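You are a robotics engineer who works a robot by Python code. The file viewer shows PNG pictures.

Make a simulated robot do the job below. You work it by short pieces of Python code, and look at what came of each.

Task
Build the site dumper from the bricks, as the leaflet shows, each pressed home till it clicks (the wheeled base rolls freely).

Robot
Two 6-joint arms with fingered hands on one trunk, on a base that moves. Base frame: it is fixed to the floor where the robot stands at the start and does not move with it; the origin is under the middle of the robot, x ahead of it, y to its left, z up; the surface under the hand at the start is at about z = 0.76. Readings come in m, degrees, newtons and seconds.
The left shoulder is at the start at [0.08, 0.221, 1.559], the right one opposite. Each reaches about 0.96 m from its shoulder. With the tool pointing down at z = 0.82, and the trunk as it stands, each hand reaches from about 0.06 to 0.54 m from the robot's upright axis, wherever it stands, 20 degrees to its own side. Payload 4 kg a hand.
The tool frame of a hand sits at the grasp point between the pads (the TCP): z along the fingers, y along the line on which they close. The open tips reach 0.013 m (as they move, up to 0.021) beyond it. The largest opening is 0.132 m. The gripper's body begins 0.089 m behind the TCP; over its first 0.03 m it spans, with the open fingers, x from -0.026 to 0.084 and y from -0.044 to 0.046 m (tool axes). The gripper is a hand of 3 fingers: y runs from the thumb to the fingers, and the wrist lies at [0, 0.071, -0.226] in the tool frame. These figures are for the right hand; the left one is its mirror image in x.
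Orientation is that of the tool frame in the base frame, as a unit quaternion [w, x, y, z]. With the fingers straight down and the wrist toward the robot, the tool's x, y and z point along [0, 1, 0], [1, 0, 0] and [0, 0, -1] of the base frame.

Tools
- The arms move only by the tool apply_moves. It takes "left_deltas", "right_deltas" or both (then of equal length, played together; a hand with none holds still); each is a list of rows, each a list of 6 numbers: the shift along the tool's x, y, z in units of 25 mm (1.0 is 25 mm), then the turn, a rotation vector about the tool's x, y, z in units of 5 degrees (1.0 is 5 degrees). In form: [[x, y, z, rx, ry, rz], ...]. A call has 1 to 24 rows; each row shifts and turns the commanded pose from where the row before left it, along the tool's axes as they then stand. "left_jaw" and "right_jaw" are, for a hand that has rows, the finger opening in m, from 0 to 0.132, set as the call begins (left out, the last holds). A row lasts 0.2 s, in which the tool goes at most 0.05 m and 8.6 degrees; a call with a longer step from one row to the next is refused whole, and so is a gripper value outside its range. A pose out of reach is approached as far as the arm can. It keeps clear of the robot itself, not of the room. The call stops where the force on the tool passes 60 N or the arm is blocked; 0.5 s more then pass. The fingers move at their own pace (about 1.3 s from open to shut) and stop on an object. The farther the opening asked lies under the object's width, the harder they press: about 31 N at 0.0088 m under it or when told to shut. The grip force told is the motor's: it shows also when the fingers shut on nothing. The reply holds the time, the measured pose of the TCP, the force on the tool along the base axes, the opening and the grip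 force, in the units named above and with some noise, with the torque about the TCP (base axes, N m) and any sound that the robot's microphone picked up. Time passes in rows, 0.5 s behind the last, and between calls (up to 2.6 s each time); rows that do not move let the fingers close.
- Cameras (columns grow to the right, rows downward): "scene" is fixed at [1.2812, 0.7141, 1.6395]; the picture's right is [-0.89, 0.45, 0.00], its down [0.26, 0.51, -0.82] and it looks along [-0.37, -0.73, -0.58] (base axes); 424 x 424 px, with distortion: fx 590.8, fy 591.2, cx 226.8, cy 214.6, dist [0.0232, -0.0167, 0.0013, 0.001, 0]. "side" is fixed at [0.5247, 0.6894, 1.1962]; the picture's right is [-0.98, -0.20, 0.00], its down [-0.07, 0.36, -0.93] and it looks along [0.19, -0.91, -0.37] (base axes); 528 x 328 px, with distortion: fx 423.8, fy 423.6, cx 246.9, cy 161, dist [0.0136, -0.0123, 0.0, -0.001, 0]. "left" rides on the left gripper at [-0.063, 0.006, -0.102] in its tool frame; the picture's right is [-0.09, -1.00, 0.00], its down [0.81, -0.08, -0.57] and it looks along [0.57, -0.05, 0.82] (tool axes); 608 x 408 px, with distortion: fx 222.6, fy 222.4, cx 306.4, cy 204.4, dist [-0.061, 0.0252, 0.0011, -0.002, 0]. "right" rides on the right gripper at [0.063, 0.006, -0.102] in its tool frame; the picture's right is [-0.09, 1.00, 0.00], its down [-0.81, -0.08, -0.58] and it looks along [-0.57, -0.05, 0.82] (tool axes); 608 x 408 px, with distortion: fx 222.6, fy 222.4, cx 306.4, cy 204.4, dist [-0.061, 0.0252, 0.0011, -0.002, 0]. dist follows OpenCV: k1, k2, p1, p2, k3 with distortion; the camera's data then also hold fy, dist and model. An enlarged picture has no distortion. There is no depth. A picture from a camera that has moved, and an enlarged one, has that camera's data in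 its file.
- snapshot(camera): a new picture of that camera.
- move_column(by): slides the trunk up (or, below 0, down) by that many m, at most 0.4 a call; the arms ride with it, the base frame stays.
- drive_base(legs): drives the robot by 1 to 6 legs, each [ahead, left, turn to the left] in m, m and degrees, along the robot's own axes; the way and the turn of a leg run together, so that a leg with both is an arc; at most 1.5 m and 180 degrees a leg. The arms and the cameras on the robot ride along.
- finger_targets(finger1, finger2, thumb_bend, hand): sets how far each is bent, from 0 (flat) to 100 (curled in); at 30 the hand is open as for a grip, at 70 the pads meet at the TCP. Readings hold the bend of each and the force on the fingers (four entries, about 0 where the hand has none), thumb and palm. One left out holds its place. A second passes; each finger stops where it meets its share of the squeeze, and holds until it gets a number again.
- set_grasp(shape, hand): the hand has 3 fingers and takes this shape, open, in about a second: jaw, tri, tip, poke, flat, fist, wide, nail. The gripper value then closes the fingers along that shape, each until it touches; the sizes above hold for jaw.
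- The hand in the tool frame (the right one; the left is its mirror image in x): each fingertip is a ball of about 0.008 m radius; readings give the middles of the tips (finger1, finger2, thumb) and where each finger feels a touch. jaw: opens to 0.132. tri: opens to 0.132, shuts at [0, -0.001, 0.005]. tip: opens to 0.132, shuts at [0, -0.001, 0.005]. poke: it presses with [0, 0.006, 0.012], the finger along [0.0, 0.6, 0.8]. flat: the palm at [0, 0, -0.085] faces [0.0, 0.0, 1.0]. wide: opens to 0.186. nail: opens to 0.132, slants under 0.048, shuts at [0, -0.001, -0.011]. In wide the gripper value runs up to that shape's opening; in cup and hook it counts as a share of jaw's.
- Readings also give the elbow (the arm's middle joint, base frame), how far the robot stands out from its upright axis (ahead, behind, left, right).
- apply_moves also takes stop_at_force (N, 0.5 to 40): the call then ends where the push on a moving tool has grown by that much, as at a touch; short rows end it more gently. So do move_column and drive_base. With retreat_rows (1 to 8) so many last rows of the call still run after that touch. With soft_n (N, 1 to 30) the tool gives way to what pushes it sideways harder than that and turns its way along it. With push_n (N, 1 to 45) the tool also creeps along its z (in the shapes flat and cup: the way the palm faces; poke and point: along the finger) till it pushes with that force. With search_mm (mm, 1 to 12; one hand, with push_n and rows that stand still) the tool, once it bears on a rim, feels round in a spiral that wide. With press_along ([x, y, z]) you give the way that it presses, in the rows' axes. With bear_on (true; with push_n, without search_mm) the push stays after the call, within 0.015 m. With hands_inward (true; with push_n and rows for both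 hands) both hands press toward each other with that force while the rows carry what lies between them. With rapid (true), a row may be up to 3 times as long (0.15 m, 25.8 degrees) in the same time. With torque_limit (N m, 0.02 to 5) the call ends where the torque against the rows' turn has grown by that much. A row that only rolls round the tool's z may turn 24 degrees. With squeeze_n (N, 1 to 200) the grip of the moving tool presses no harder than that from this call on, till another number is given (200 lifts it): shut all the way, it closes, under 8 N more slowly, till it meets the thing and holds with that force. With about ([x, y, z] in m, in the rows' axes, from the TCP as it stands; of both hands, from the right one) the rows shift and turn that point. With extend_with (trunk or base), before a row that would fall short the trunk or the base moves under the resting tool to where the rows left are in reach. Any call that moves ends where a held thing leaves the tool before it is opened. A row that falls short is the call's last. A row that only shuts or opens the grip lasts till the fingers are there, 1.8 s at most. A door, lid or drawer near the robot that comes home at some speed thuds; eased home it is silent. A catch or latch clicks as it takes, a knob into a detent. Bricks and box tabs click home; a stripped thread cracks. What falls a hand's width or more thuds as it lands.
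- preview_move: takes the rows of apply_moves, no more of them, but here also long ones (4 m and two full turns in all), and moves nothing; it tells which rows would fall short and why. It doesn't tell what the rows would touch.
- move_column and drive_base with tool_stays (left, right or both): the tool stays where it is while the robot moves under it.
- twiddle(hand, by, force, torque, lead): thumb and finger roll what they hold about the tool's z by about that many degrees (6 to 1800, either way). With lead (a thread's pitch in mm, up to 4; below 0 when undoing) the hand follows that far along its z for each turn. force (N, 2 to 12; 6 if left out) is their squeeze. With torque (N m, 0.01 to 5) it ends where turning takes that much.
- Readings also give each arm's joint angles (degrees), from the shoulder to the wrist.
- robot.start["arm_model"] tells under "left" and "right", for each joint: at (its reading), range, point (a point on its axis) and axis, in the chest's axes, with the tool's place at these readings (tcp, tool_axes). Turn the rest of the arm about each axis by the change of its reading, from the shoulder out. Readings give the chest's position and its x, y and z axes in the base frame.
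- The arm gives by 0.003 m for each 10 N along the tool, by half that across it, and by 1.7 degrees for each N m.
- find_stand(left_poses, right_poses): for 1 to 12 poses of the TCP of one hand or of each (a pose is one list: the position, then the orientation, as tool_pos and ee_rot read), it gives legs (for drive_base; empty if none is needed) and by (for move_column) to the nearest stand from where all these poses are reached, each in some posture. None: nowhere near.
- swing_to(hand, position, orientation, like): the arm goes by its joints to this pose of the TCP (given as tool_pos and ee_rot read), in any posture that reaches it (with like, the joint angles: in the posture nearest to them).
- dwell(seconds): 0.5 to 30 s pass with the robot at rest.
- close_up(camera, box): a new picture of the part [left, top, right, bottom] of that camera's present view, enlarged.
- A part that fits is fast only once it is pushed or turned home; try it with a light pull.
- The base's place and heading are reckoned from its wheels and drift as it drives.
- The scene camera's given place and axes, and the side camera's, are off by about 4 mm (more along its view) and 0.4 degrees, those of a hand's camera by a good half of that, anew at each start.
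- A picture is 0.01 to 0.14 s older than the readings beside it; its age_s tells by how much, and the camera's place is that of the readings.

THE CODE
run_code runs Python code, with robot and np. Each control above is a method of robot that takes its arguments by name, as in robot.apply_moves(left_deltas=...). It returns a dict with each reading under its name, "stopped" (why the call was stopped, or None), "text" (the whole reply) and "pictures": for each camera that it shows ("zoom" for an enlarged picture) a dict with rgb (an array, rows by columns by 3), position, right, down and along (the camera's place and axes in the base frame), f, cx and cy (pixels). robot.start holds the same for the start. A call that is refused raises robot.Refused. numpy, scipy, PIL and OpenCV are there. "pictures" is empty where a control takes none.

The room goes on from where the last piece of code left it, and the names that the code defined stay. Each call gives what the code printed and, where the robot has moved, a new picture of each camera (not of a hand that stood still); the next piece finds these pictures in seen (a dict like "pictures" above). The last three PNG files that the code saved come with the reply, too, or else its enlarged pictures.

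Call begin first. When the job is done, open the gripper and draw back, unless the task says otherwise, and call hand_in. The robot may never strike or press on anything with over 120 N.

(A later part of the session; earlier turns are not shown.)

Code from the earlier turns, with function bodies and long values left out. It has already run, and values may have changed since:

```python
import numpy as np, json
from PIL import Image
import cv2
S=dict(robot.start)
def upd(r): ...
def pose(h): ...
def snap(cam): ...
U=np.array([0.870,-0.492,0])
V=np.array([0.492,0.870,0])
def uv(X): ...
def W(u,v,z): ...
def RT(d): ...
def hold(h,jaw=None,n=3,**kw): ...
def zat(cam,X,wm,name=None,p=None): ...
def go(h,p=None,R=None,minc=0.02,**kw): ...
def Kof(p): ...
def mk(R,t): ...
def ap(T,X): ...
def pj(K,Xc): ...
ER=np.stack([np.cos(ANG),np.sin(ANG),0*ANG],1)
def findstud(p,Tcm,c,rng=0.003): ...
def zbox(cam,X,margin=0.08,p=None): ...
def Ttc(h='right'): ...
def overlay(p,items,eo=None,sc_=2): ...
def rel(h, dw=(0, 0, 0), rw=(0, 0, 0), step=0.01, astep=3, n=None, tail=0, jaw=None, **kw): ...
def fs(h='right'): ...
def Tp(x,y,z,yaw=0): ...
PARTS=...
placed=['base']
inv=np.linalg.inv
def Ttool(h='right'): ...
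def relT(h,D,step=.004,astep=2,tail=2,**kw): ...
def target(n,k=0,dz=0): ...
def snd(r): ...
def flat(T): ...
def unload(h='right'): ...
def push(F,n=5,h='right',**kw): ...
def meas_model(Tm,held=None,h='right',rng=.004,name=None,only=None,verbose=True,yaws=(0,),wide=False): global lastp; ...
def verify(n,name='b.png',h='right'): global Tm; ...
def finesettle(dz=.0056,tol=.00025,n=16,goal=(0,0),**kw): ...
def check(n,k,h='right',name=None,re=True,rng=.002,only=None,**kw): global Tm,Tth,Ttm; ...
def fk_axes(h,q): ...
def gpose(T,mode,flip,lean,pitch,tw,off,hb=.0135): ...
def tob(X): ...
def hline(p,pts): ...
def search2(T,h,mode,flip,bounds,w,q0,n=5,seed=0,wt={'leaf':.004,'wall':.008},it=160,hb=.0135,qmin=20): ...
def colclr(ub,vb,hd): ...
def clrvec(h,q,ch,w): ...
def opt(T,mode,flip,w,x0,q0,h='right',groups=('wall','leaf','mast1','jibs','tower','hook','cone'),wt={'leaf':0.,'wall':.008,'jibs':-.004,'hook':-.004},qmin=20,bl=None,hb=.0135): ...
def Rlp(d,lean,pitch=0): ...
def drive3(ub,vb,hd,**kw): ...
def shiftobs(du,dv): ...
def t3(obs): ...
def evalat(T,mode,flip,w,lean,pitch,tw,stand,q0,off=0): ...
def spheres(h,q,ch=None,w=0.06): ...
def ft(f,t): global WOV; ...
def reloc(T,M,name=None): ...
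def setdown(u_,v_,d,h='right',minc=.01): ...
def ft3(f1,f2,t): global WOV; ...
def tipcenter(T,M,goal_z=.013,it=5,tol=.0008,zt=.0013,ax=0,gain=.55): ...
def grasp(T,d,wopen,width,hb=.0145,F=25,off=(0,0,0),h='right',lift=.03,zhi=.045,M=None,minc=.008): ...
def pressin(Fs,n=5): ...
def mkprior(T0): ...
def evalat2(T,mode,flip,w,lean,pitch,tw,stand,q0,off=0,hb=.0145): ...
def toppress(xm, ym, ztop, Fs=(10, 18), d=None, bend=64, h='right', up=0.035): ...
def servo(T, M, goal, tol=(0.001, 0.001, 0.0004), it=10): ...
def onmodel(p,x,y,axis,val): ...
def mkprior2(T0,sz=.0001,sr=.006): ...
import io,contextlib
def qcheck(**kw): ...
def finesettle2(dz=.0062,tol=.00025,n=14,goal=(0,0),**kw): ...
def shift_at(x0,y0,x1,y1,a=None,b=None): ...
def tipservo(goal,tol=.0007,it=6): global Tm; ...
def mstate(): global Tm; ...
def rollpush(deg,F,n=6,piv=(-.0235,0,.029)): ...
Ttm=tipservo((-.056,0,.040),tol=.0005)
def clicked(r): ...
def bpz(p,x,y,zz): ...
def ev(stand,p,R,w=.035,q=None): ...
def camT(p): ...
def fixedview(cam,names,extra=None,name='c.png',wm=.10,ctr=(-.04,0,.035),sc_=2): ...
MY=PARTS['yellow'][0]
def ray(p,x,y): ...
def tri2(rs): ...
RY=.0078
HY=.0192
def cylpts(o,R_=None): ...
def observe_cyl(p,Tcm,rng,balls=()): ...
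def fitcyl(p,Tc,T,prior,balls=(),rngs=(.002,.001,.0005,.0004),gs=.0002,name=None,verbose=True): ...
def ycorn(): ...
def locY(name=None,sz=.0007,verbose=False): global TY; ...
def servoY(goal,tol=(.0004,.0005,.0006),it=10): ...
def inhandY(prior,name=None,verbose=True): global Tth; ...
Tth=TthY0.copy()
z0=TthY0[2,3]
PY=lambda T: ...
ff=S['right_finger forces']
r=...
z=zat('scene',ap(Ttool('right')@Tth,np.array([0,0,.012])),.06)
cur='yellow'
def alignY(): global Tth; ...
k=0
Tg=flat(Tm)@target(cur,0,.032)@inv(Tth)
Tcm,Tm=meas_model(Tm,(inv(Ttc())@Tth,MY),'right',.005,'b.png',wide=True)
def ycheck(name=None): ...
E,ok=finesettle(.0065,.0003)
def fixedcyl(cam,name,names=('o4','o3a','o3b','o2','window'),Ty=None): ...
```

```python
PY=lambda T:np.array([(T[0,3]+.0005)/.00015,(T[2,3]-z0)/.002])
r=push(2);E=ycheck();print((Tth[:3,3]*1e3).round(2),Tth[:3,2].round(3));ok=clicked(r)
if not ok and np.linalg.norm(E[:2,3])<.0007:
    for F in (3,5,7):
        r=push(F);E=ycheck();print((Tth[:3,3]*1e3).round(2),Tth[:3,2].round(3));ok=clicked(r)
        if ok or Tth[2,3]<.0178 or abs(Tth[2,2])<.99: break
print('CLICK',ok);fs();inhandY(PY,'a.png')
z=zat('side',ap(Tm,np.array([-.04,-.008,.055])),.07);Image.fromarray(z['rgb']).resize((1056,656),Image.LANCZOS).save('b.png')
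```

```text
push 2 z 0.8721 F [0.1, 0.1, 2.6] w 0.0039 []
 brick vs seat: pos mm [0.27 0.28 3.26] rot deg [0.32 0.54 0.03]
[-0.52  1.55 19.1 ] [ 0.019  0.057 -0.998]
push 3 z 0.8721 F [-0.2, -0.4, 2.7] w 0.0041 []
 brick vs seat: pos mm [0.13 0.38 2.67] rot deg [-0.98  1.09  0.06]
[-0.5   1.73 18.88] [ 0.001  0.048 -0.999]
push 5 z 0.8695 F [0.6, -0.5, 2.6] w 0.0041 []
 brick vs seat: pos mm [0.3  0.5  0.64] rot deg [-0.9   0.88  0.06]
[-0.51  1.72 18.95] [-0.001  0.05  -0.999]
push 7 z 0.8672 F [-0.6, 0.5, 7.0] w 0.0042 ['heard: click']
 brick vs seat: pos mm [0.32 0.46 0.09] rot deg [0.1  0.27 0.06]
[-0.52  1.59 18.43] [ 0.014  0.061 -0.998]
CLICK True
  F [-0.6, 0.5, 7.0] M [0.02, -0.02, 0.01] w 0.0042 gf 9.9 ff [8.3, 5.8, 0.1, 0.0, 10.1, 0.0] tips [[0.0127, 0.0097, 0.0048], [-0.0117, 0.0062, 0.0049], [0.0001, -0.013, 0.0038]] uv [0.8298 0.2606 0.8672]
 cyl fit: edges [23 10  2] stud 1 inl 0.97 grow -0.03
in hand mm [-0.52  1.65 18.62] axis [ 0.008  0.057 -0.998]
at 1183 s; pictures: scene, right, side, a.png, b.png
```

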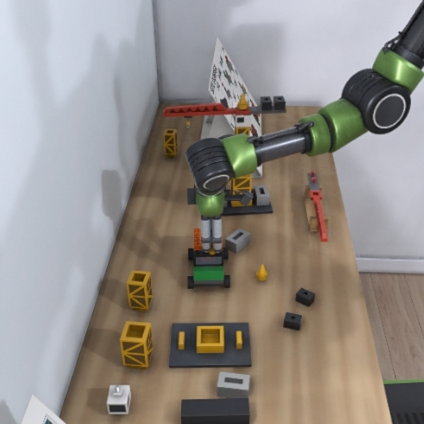

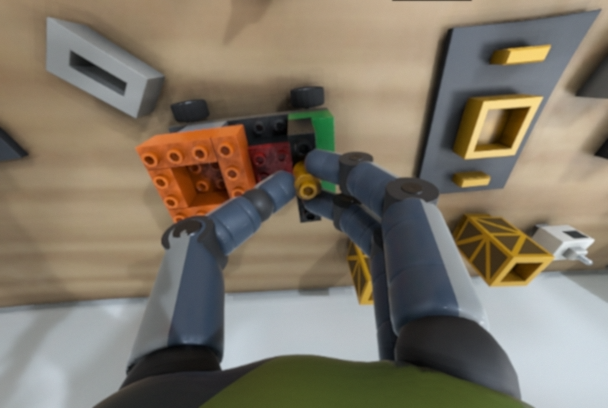

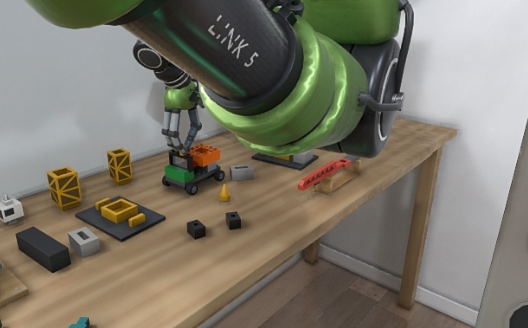

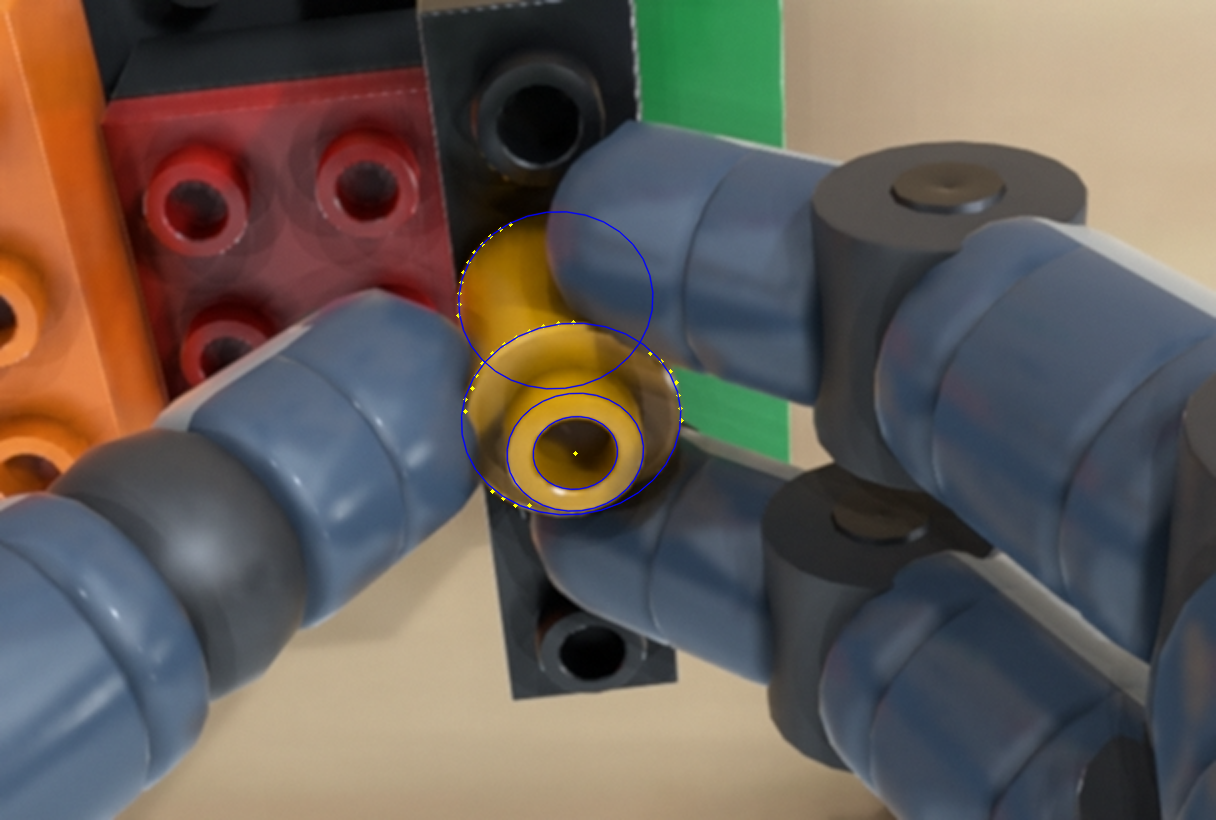

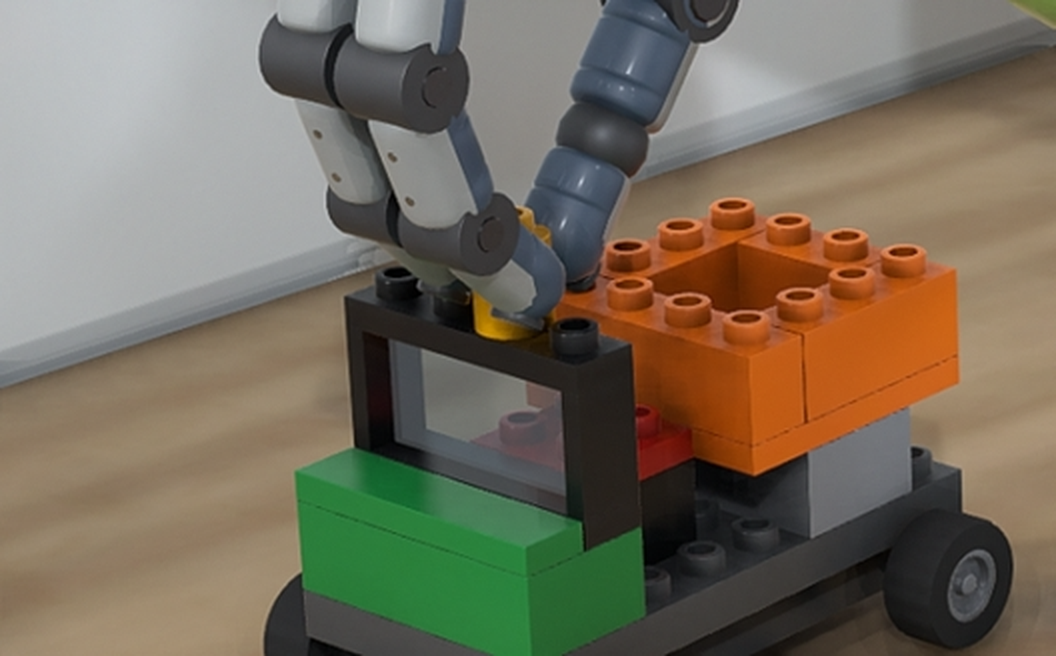

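```python
r=push(9);E=ycheck();print((Tth[:3,3]*1e3).round(2))
unload();r=hold('right',.026,6);print('released',S['right_contact_force'],snd(r));fs()
r=rel('right',[0,0,.04],step=.006,tail=2);print(snd(r));placed.append('yellow')
verify('yellow')
Tcm,Tm=meas_model(Tm,None,'right',.004,None,only=[k_ for k_ in placed if k_!='yellow'],verbose=True)
z=zat('side',ap(Tm,np.array([-.01,0,.03])),.16);Image.fromarray(z['rgb']).resize((1584,984),Image.LANCZOS).save('b.png')
z=zat('scene',ap(Tm,np.array([-.01,0,.03])),.16);Image.fromarray(z['rgb']).resize((1060,1060),Image.LANCZOS).save('c.png')
```

```text
push 9 z 0.8670 F [-1.5, 1.3, 8.8] w 0.0043 []
 brick vs seat: pos mm [ 0.28  0.48 -0.1 ] rot deg [0.24 0.25 0.14]
[-0.52  1.55 18.36]
released [0.3, 0.3, -0.2] []
  F [0.3, 0.3, -0.2] M [-0.03, 0.01, -0.01] w 0.0268 gf 0.1 ff [0.0, 0.1, 0.0, 0.0, 0.0, 0.0] tips [[0.0122, 0.0203, 0.0054], [-0.012, 0.0207, 0.0054], [-0.0007, -0.0223, 0.0038]] uv [0.8295 0.2614 0.8672]
[]
 wide search: shift mm [ 1. -0.  0.] yaw 1.5 score 4.04 vs 2.12
 model: studs 17 / 19 err 0.29 0.95 [0.84   0.2233 0.7929] -84.69 [-0.003  0.004  1.   ] 
 VERIFY yellow (height over seat, sideways) mm per stud: [(0.0, 0.1)]
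 model: studs 17 / 19 err 0.29 0.96 [0.84   0.2233 0.7929] -84.68 [-0.004  0.004  1.   ]
at 1190 s; pictures: scene, right, side, a.png, b.png, c.png
```

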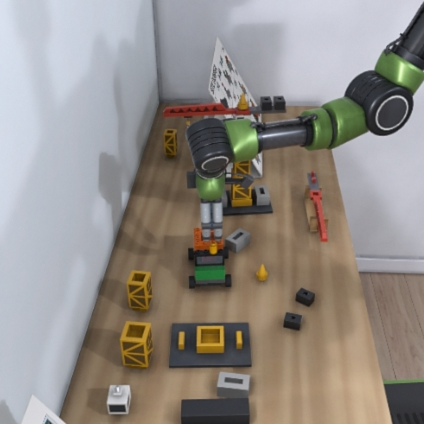

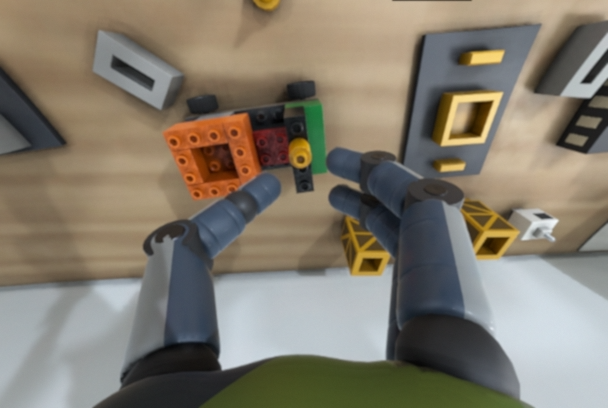

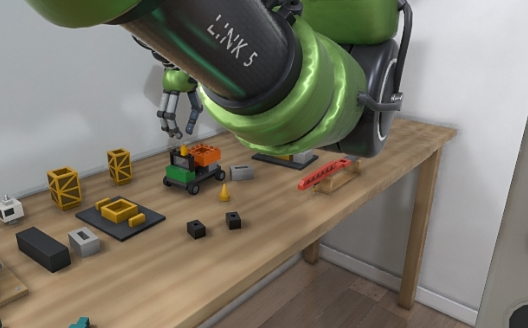

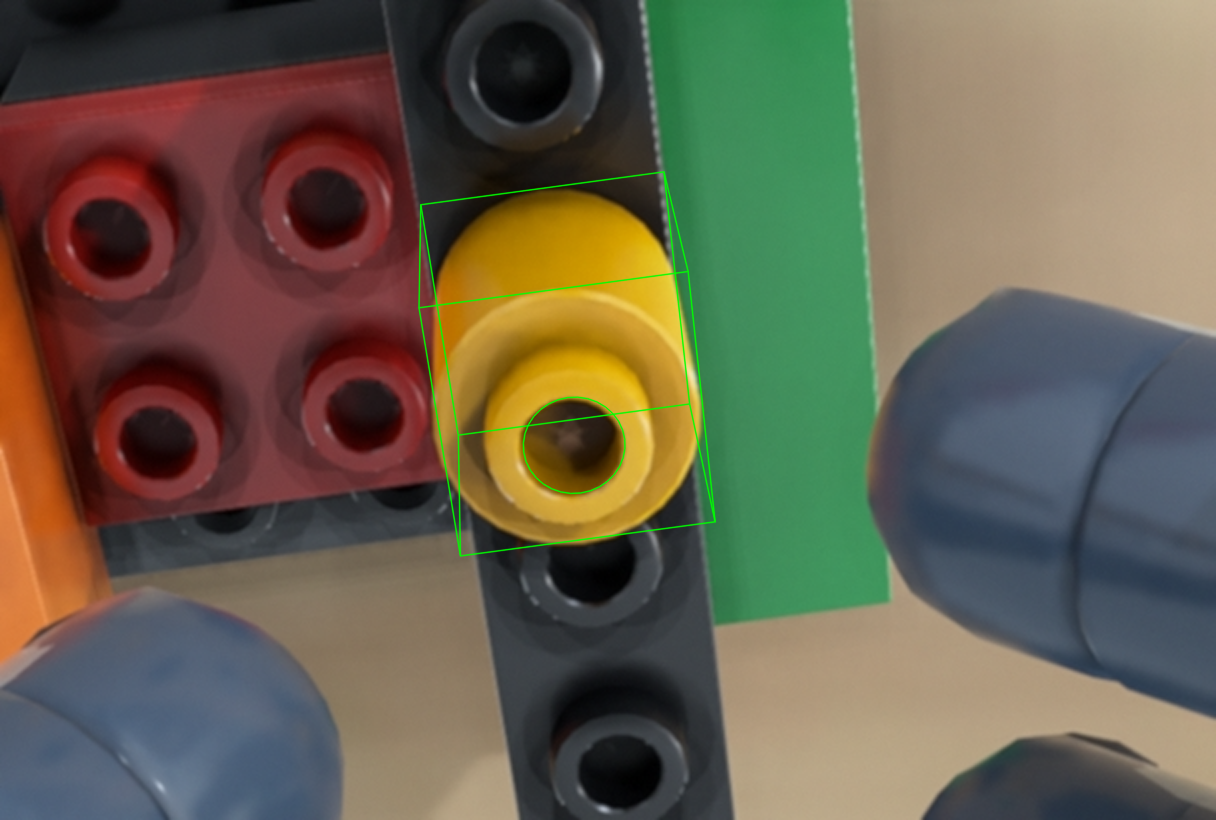

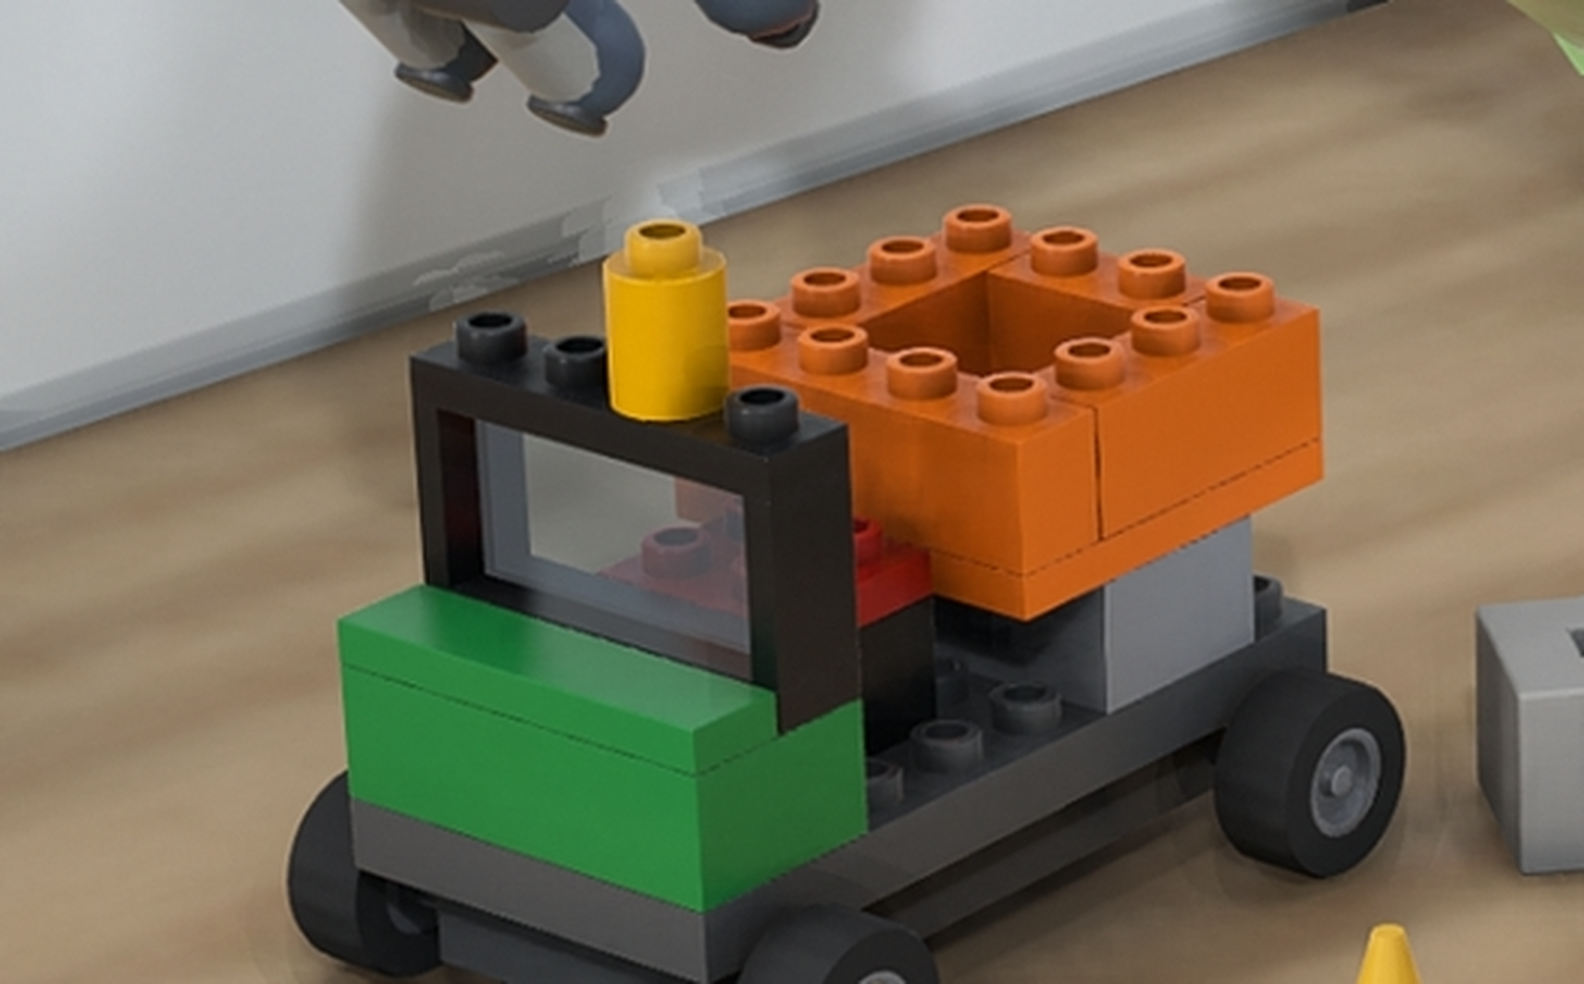

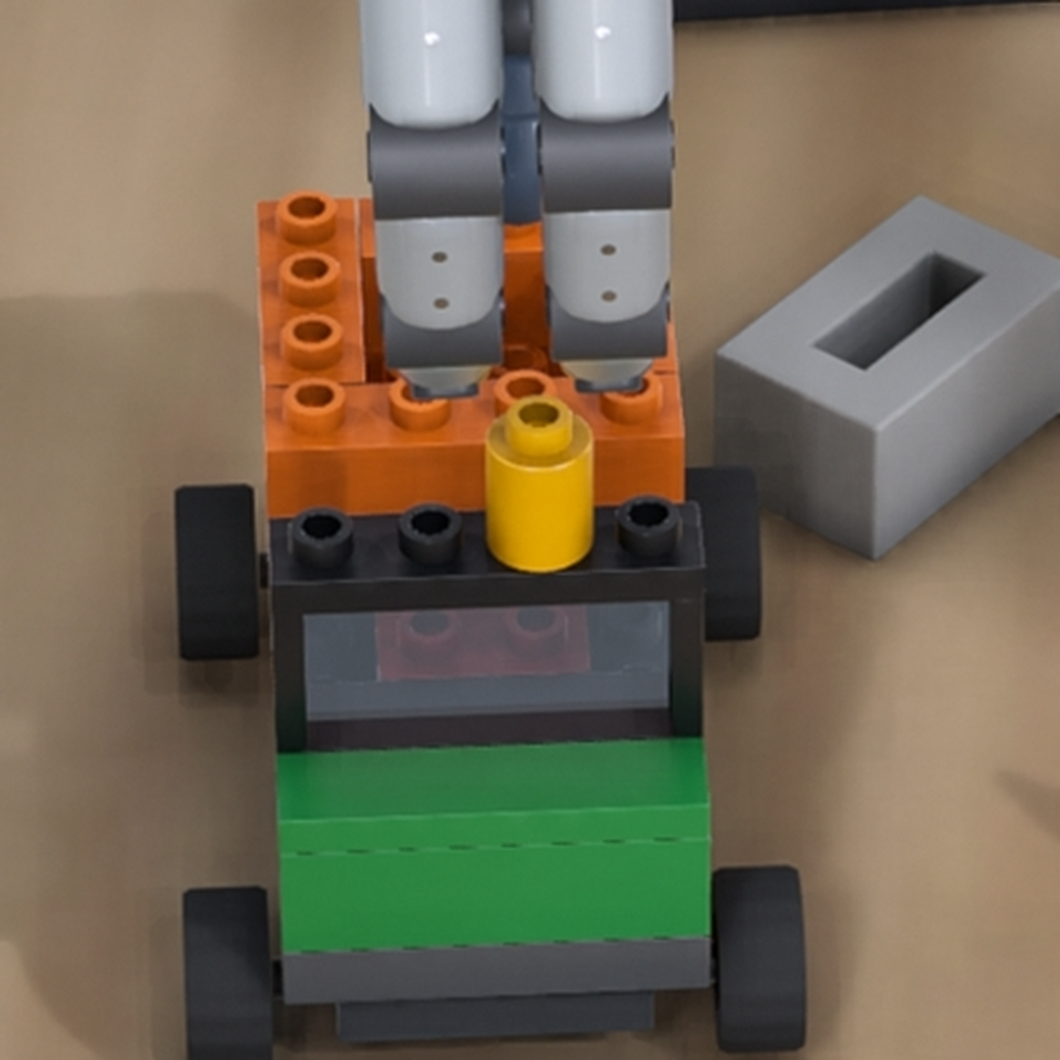

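```python
p,R=pose('right');go('right',p+[0,0,.012]+.004*U-.035*V,Rlp(95,4),minc=.02,step=.01);hold('right',None,2)
for n in ('o2','o3a','o3b','o4','red','window','yellow'):
    with contextlib.redirect_stdout(io.StringIO()) as b_: verify(n,name=None)
    print([l for l in b_.getvalue().split('\n') if 'VERIFY' in l][0])
z=zbox('right',ap(Tm,np.array([[a*.075,b*.045,z_] for a in(-1,1) for b in(-1,1) for z_ in(0,.06)])),.05);Image.fromarray(z['rgb']).resize((1216,816),Image.LANCZOS).save('a.png')
go('right',W(.76,.27,.97),Rlp(92,18),minc=.02)
hold('right',.09,6)
go('right',W(.62,.25,1.02),Rlp(92,35),minc=.02)
```

```text
right t 1190.9 p [ 0.8364 -0.2133  0.9202] z [ 0.054 -0.034 -0.998] yaw_y 65.72 F [0.8, -1.1, 0.6] w 0.0267 gf 0.1 stop None
 VERIFY o2 (height over seat, sideways) mm per stud: [(-0.1, 0.0), (-0.1, 0.1)]
 VERIFY o3a (height over seat, sideways) mm per stud: [(0.1, 0.0), (0.2, 0.1), (0.3, 0.1)]
 VERIFY o3b (height over seat, sideways) mm per stud: [(-0.3, 0.0), (-0.1, 0.0)]
 VERIFY o4 (height over seat, sideways) mm per stud: [(-0.3, 0.0), (-0.2, 0.0), (-0.1, 0.0), (-0.0, 0.0)]
 VERIFY red (height over seat, sideways) mm per stud: [(0.7, 0.1), (0.9, 0.1), (0.8, 0.0), (0.9, 0.1)]
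 VERIFY window (height over seat, sideways) mm per stud: [(-0.3, 0.1), (3.7, 0.8)]
 VERIFY yellow (height over seat, sideways) mm per stud: []
right t 1192.8 p [ 0.7933 -0.1383  0.9687] z [ 0.266 -0.157 -0.951] yaw_y 62.21 F [-1.3, 0.0, -0.6] w 0.0267 gf 0.2 stop None
right t 1196.6 p [ 0.6634 -0.0884  1.0195] z [ 0.506 -0.282 -0.815] yaw_y 62.35 F [0.6, -0.2, 0.1] w 0.09 gf 0.0 stop None
at 1197 s; pictures: scene, right, side, a.png
```

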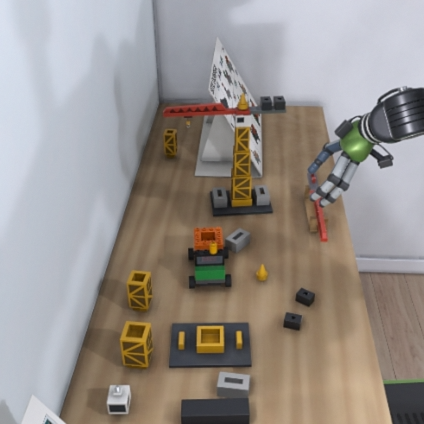

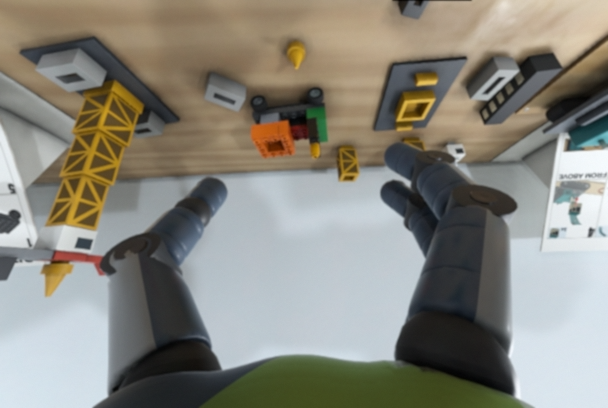

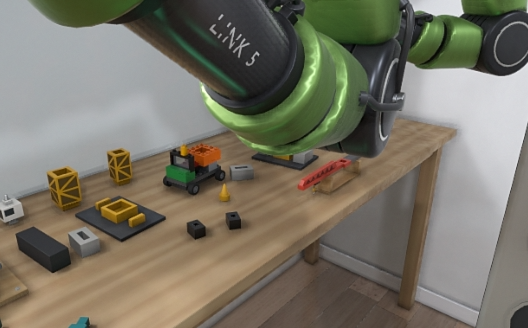

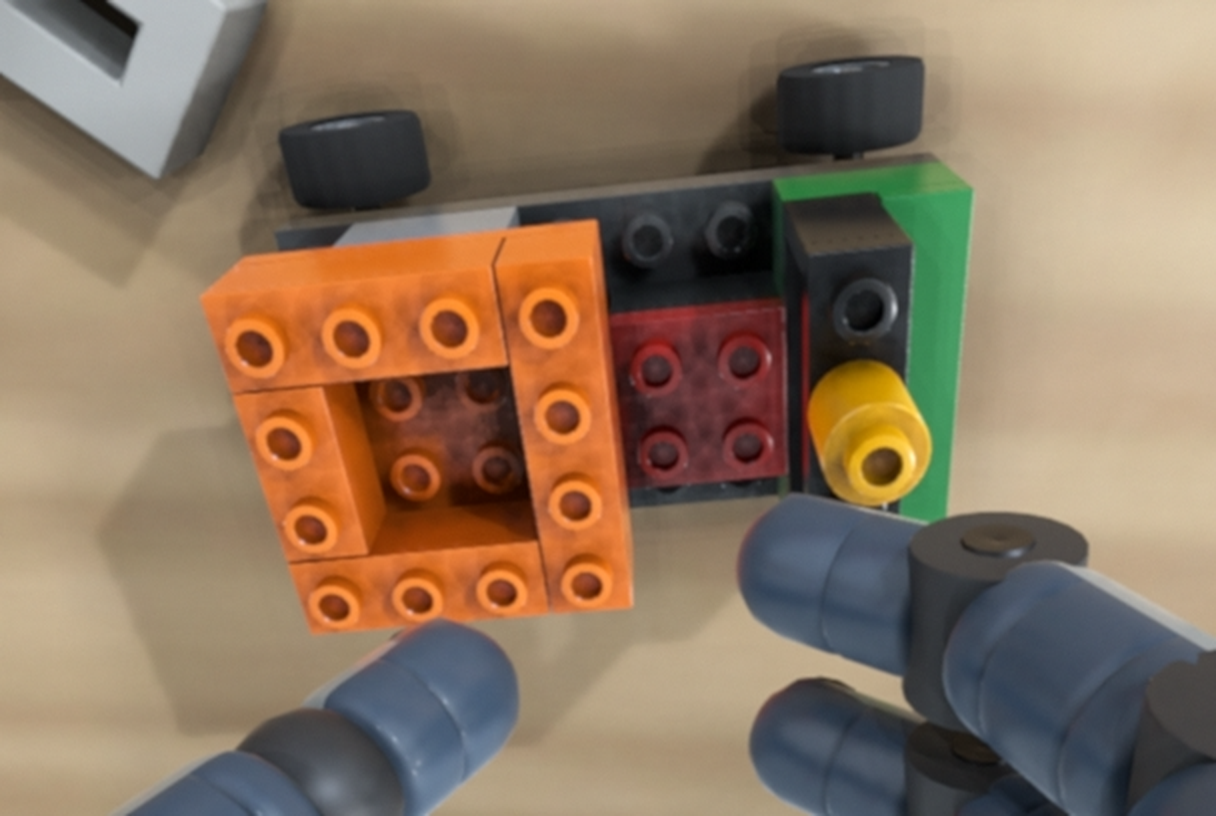

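```python
p_,Tcm_=fixedview('side',['o4','o3a','o3b','o2','window'],None,'c.png',.07,ctr=(-.01,0,.03),sc_=3)
K=Kof(p_);im_=cv2.resize(np.asarray(p_['rgb']).astype('uint8'),None,fx=3,fy=3,interpolation=cv2.INTER_CUBIC)
g_=(255*(im_/255.)**.6).astype('uint8');Image.fromarray(g_).save('b.png')
Image.fromarray(overlay(p_,[(Tcm_@PARTS[n][1],PARTS[n][0],c_) for n,c_ in(('red',(0,255,255)),('plate',(0,0,255)),('tile',(255,0,255)))],None,3)).save('c.png')
for s in PARTS['red'][0]['studs']:
    T_=Tcm_@PARTS['red'][1];f=findstud(p_,T_,s,.002);q0=pj(K,ap(T_,s));g=pj(K,ap(T_,s+[0,0,.001]))-q0;print((s*1e3).round(0),round(float((f[0]-q0)@g/(g@g)),2),round(float(f[1]),2))
s1=np.asarray(snap('scene')['rgb']).astype('uint8');s00=np.asarray(robot.start['pictures']['scene']['rgb']).astype('uint8')
Image.fromarray(np.concatenate([s00,s1],1)).resize((1696,848),Image.LANCZOS).save('a.png')
for n,b in dict(grey=(226,228,250,252),cone=(254,262,270,282),blk1=(295,288,316,307),blk2=(283,312,303,331),foot=(170,322,252,368),mast2=(127,270,153,309),mast3=(120,322,153,368),cab=(107,385,131,414),cw=(217,372,250,398),cranefoot=(210,186,273,214),jib=(164,102,235,118),mast1=(162,128,179,158),jib2=(316,215,329,241)).items():
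    print(n,shift_at(*b,a=s00,b=s1))
```

```text
[-8. -8. 11.] -0.68 0.2
[-8.  8. 11.] 0.2 0.3
[ 8. -8. 11.] 0.12 0.23
[ 8.  8. 11.] -0.23 0.18
grey (np.float64(0.5), np.float64(-0.5), 0.88)
cone (np.float64(-0.25), np.float64(0.25), 0.95)
blk1 (np.float64(0.25), np.float64(0.25), 0.98)
blk2 (np.float64(0.25), np.float64(0.0), 0.98)
foot (np.float64(0.0), np.float64(0.0), 0.99)
mast2 (np.float64(0.0), np.float64(0.0), 1.0)
mast3 (np.float64(0.0), np.float64(0.0), 0.99)
cab (np.float64(0.0), np.float64(0.0), 1.0)
cw (np.float64(0.0), np.float64(0.0), 0.99)
cranefoot (np.float64(0.0), np.float64(0.0), 0.97)
jib (np.float64(0.0), np.float64(0.0), 0.97)
mast1 (np.float64(0.0), np.float64(0.0), 0.9)
jib2 (np.float64(0.0), np.float64(0.0), 0.98)
at 1197 s; pictures: b.png, c.png, a.png
```

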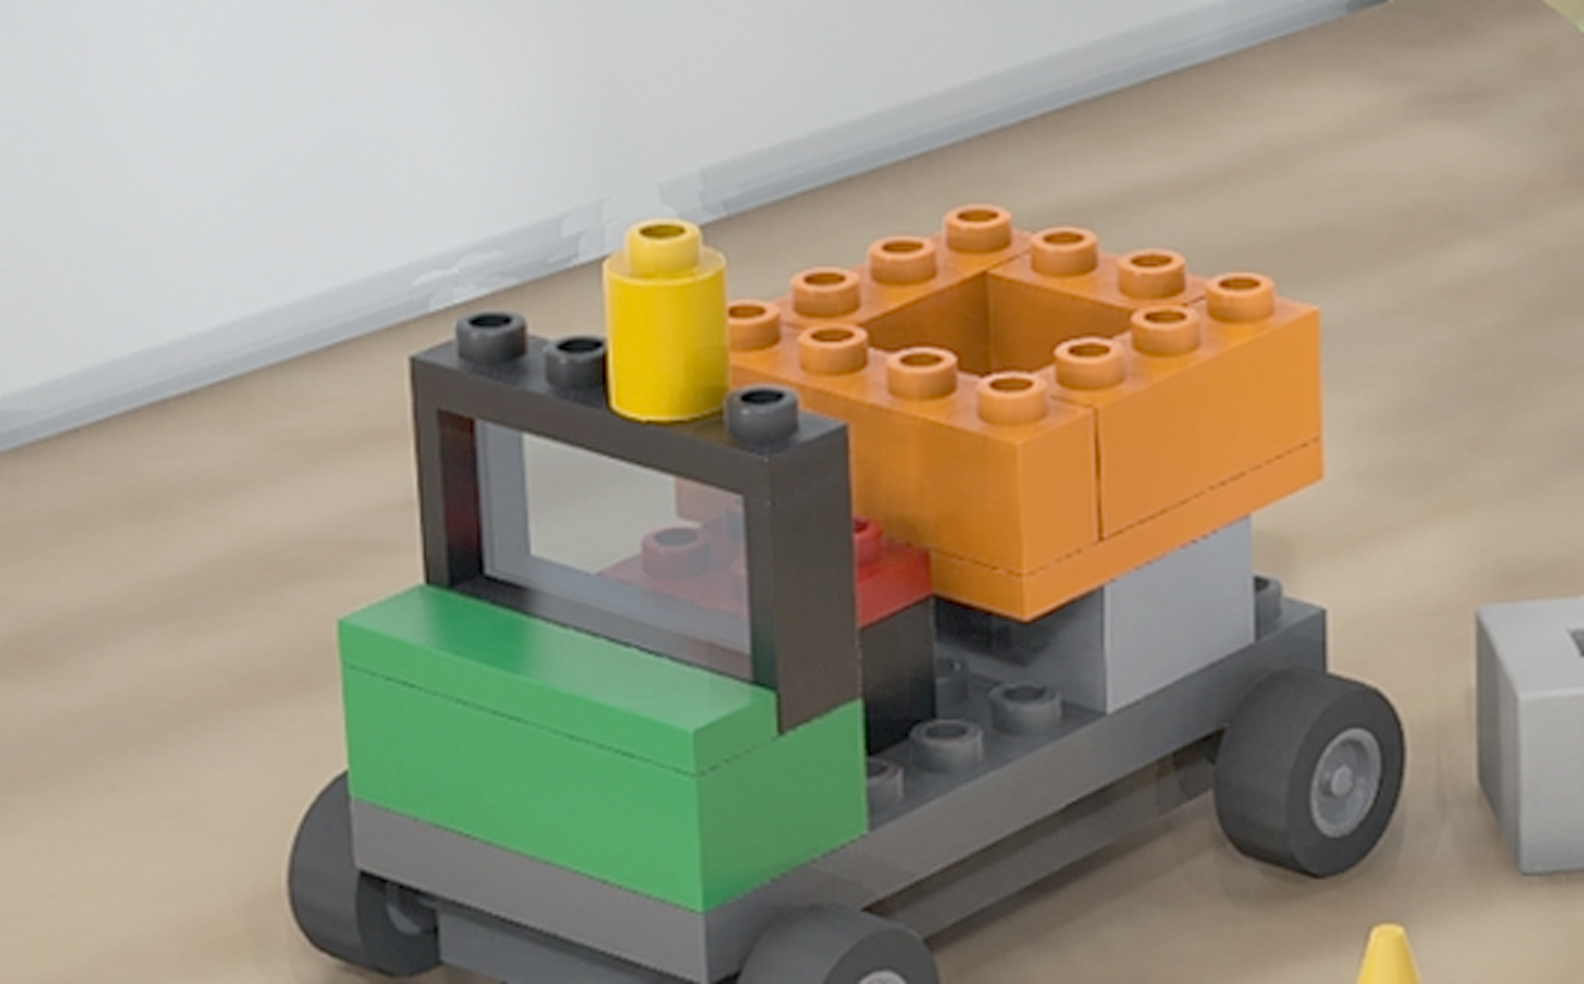

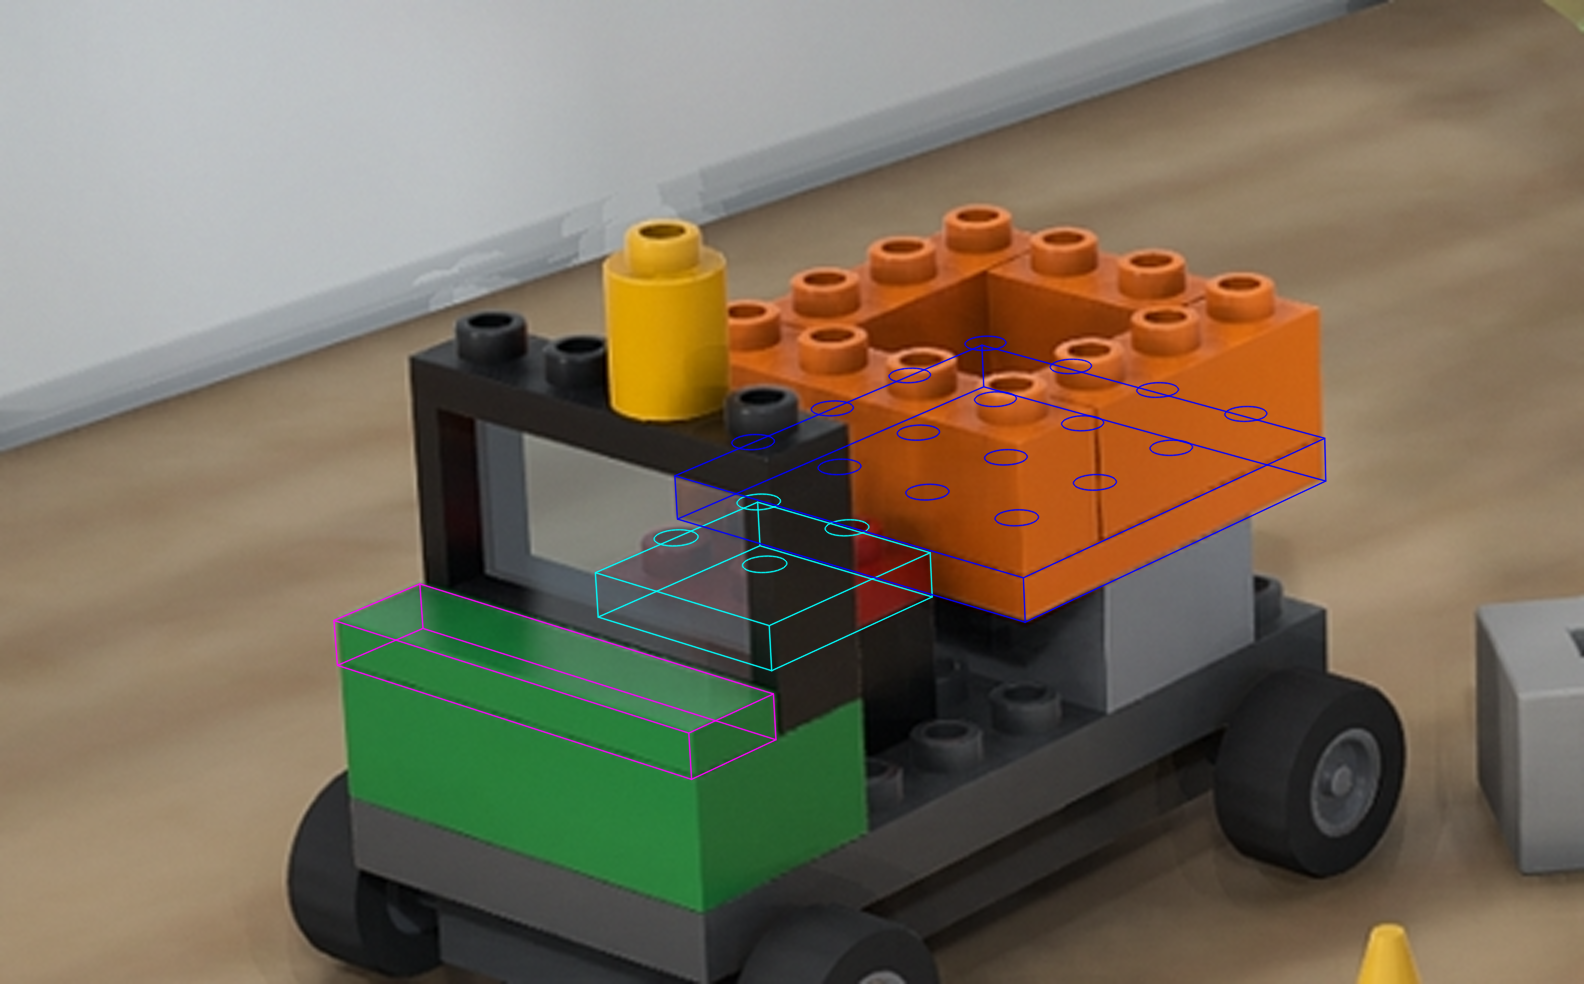

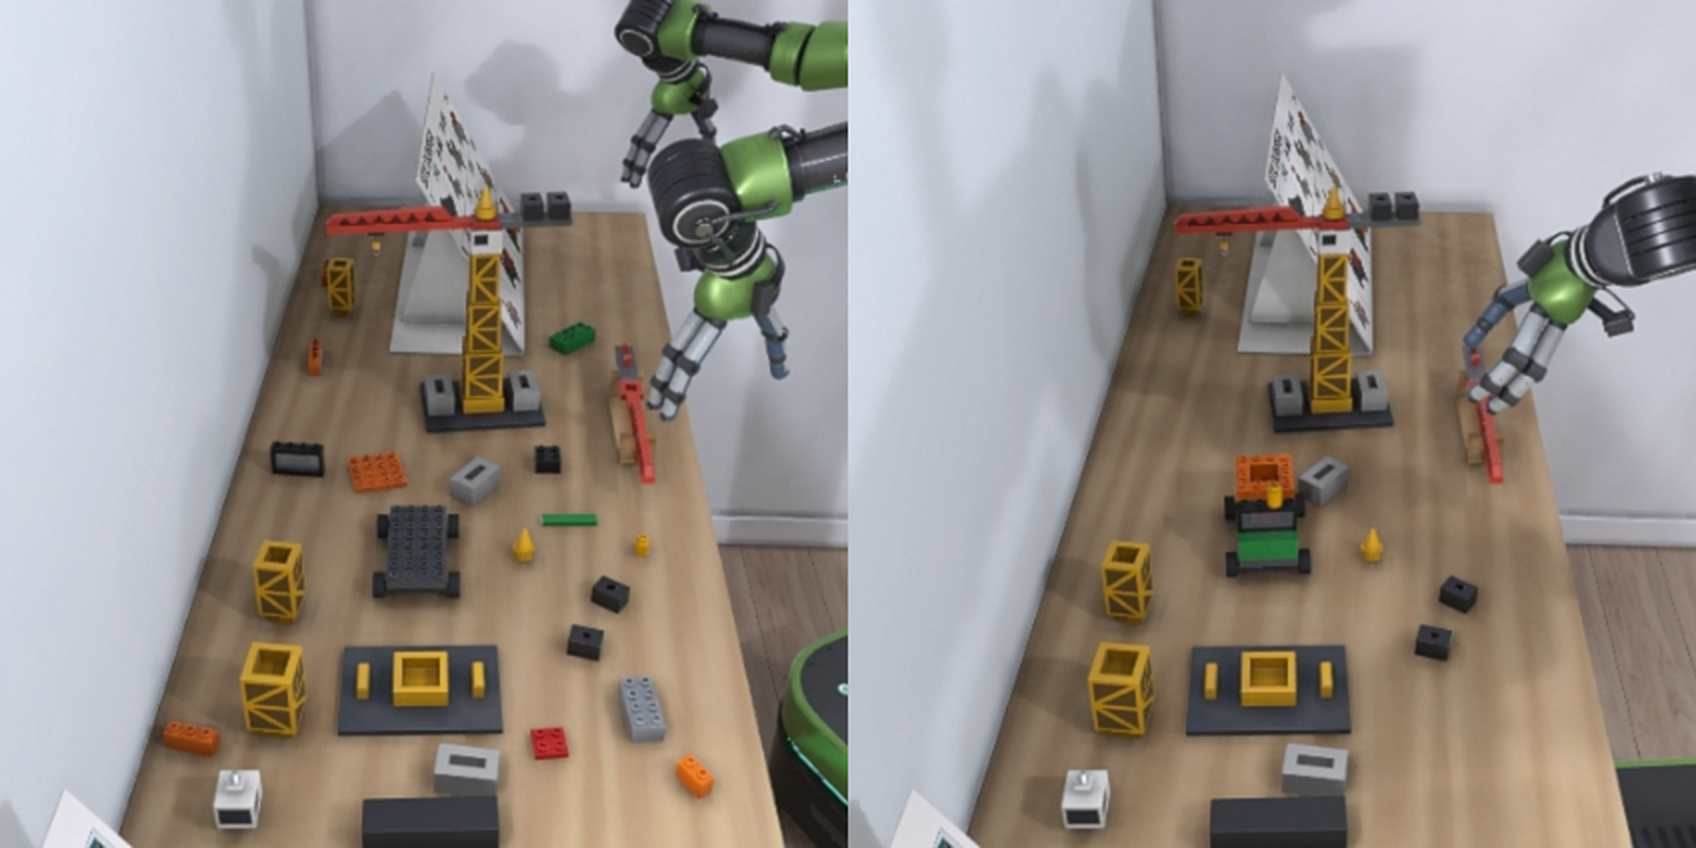

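```python
hold('right',.12,5)
go('right',W(.58,.25,1.05),Rlp(92,42),minc=.02)
r=upd(robot.dwell(seconds=3));print(snd(r),S['right_contact_force'],S['left_contact_force'],uv(pose('right')[0]),uv(pose('left')[0]))
z=zat('side',ap(Tm,np.array([0,0,.02])),.2);Image.fromarray(z['rgb']).resize((1056,656),Image.LANCZOS).save('b.png')
z=zat('scene',ap(Tm,np.array([0,0,.02])),.2);Image.fromarray(z['rgb']).resize((848,848),Image.LANCZOS).save('c.png')
```

```text
Traceback (most recent call last):
  File "code217", line 3, in <module>
    go('right',W(.58,.25,1.05),Rlp(92,42),minc=.02)
    ~~^^^^^^^^^^^^^^^^^^^^^^^^^^^^^^^^^^^^^^^^^^^^^
  File "code16", line 38, in go
    if worst[0]<minc or e>2e-3: raise RuntimeError(f'path refused by my check {worst} {e:.4f} {q.round(0)}')
                                ^^^^^^^^^^^^^^^^^^^^^^^^^^^^^^^^^^^^^^^^^^^^^^^^^^^^^^^^^^^^^^^^^^^^^^^^^^^^
RuntimeError: path refused by my check (0.185, 'jib2', 'tip') 0.0181 [ -57.  -26.    0.  135.  -59. -115.  -40.]
at 1198 s; pictures: scene, right, side
```

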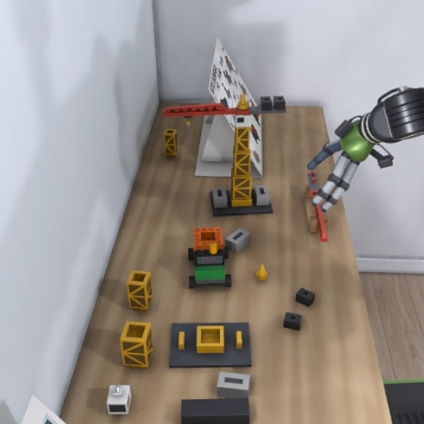

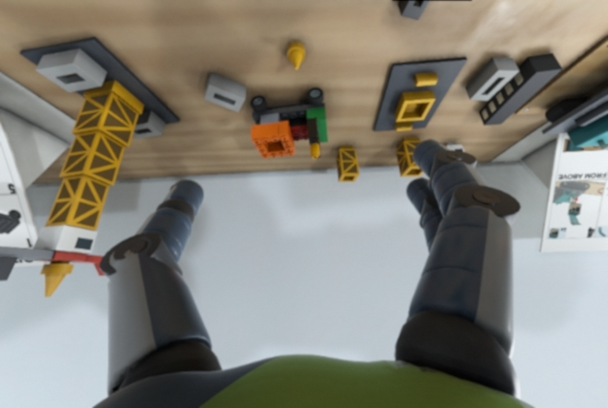

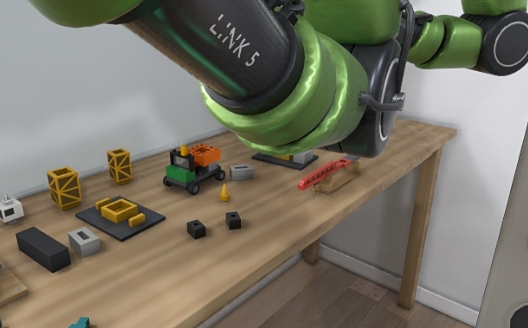

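```python
r=upd(robot.dwell(seconds=3));print(snd(r),S['right_contact_force'],S['left_contact_force'],uv(pose('right')[0]),uv(pose('left')[0]),S['right_grip_width'],S['left_grip_width'])
z=zat('side',ap(Tm,np.array([0,0,.02])),.2);Image.fromarray(z['rgb']).resize((1056,656),Image.LANCZOS).save('b.png')
z=zat('right',ap(Tm,np.array([0,0,.02])),.2);Image.fromarray(z['rgb']).resize((1064,714),Image.LANCZOS).save('c.png')
```

```text
[] [-0.1, -0.1, -0.2] [-0.1, -0.7, -0.4] [0.6203 0.2494 1.0195] [0.2899 0.8917 1.0338] 0.1206 0.0594
at 1201 s; pictures: scene, side, b.png, c.png
```

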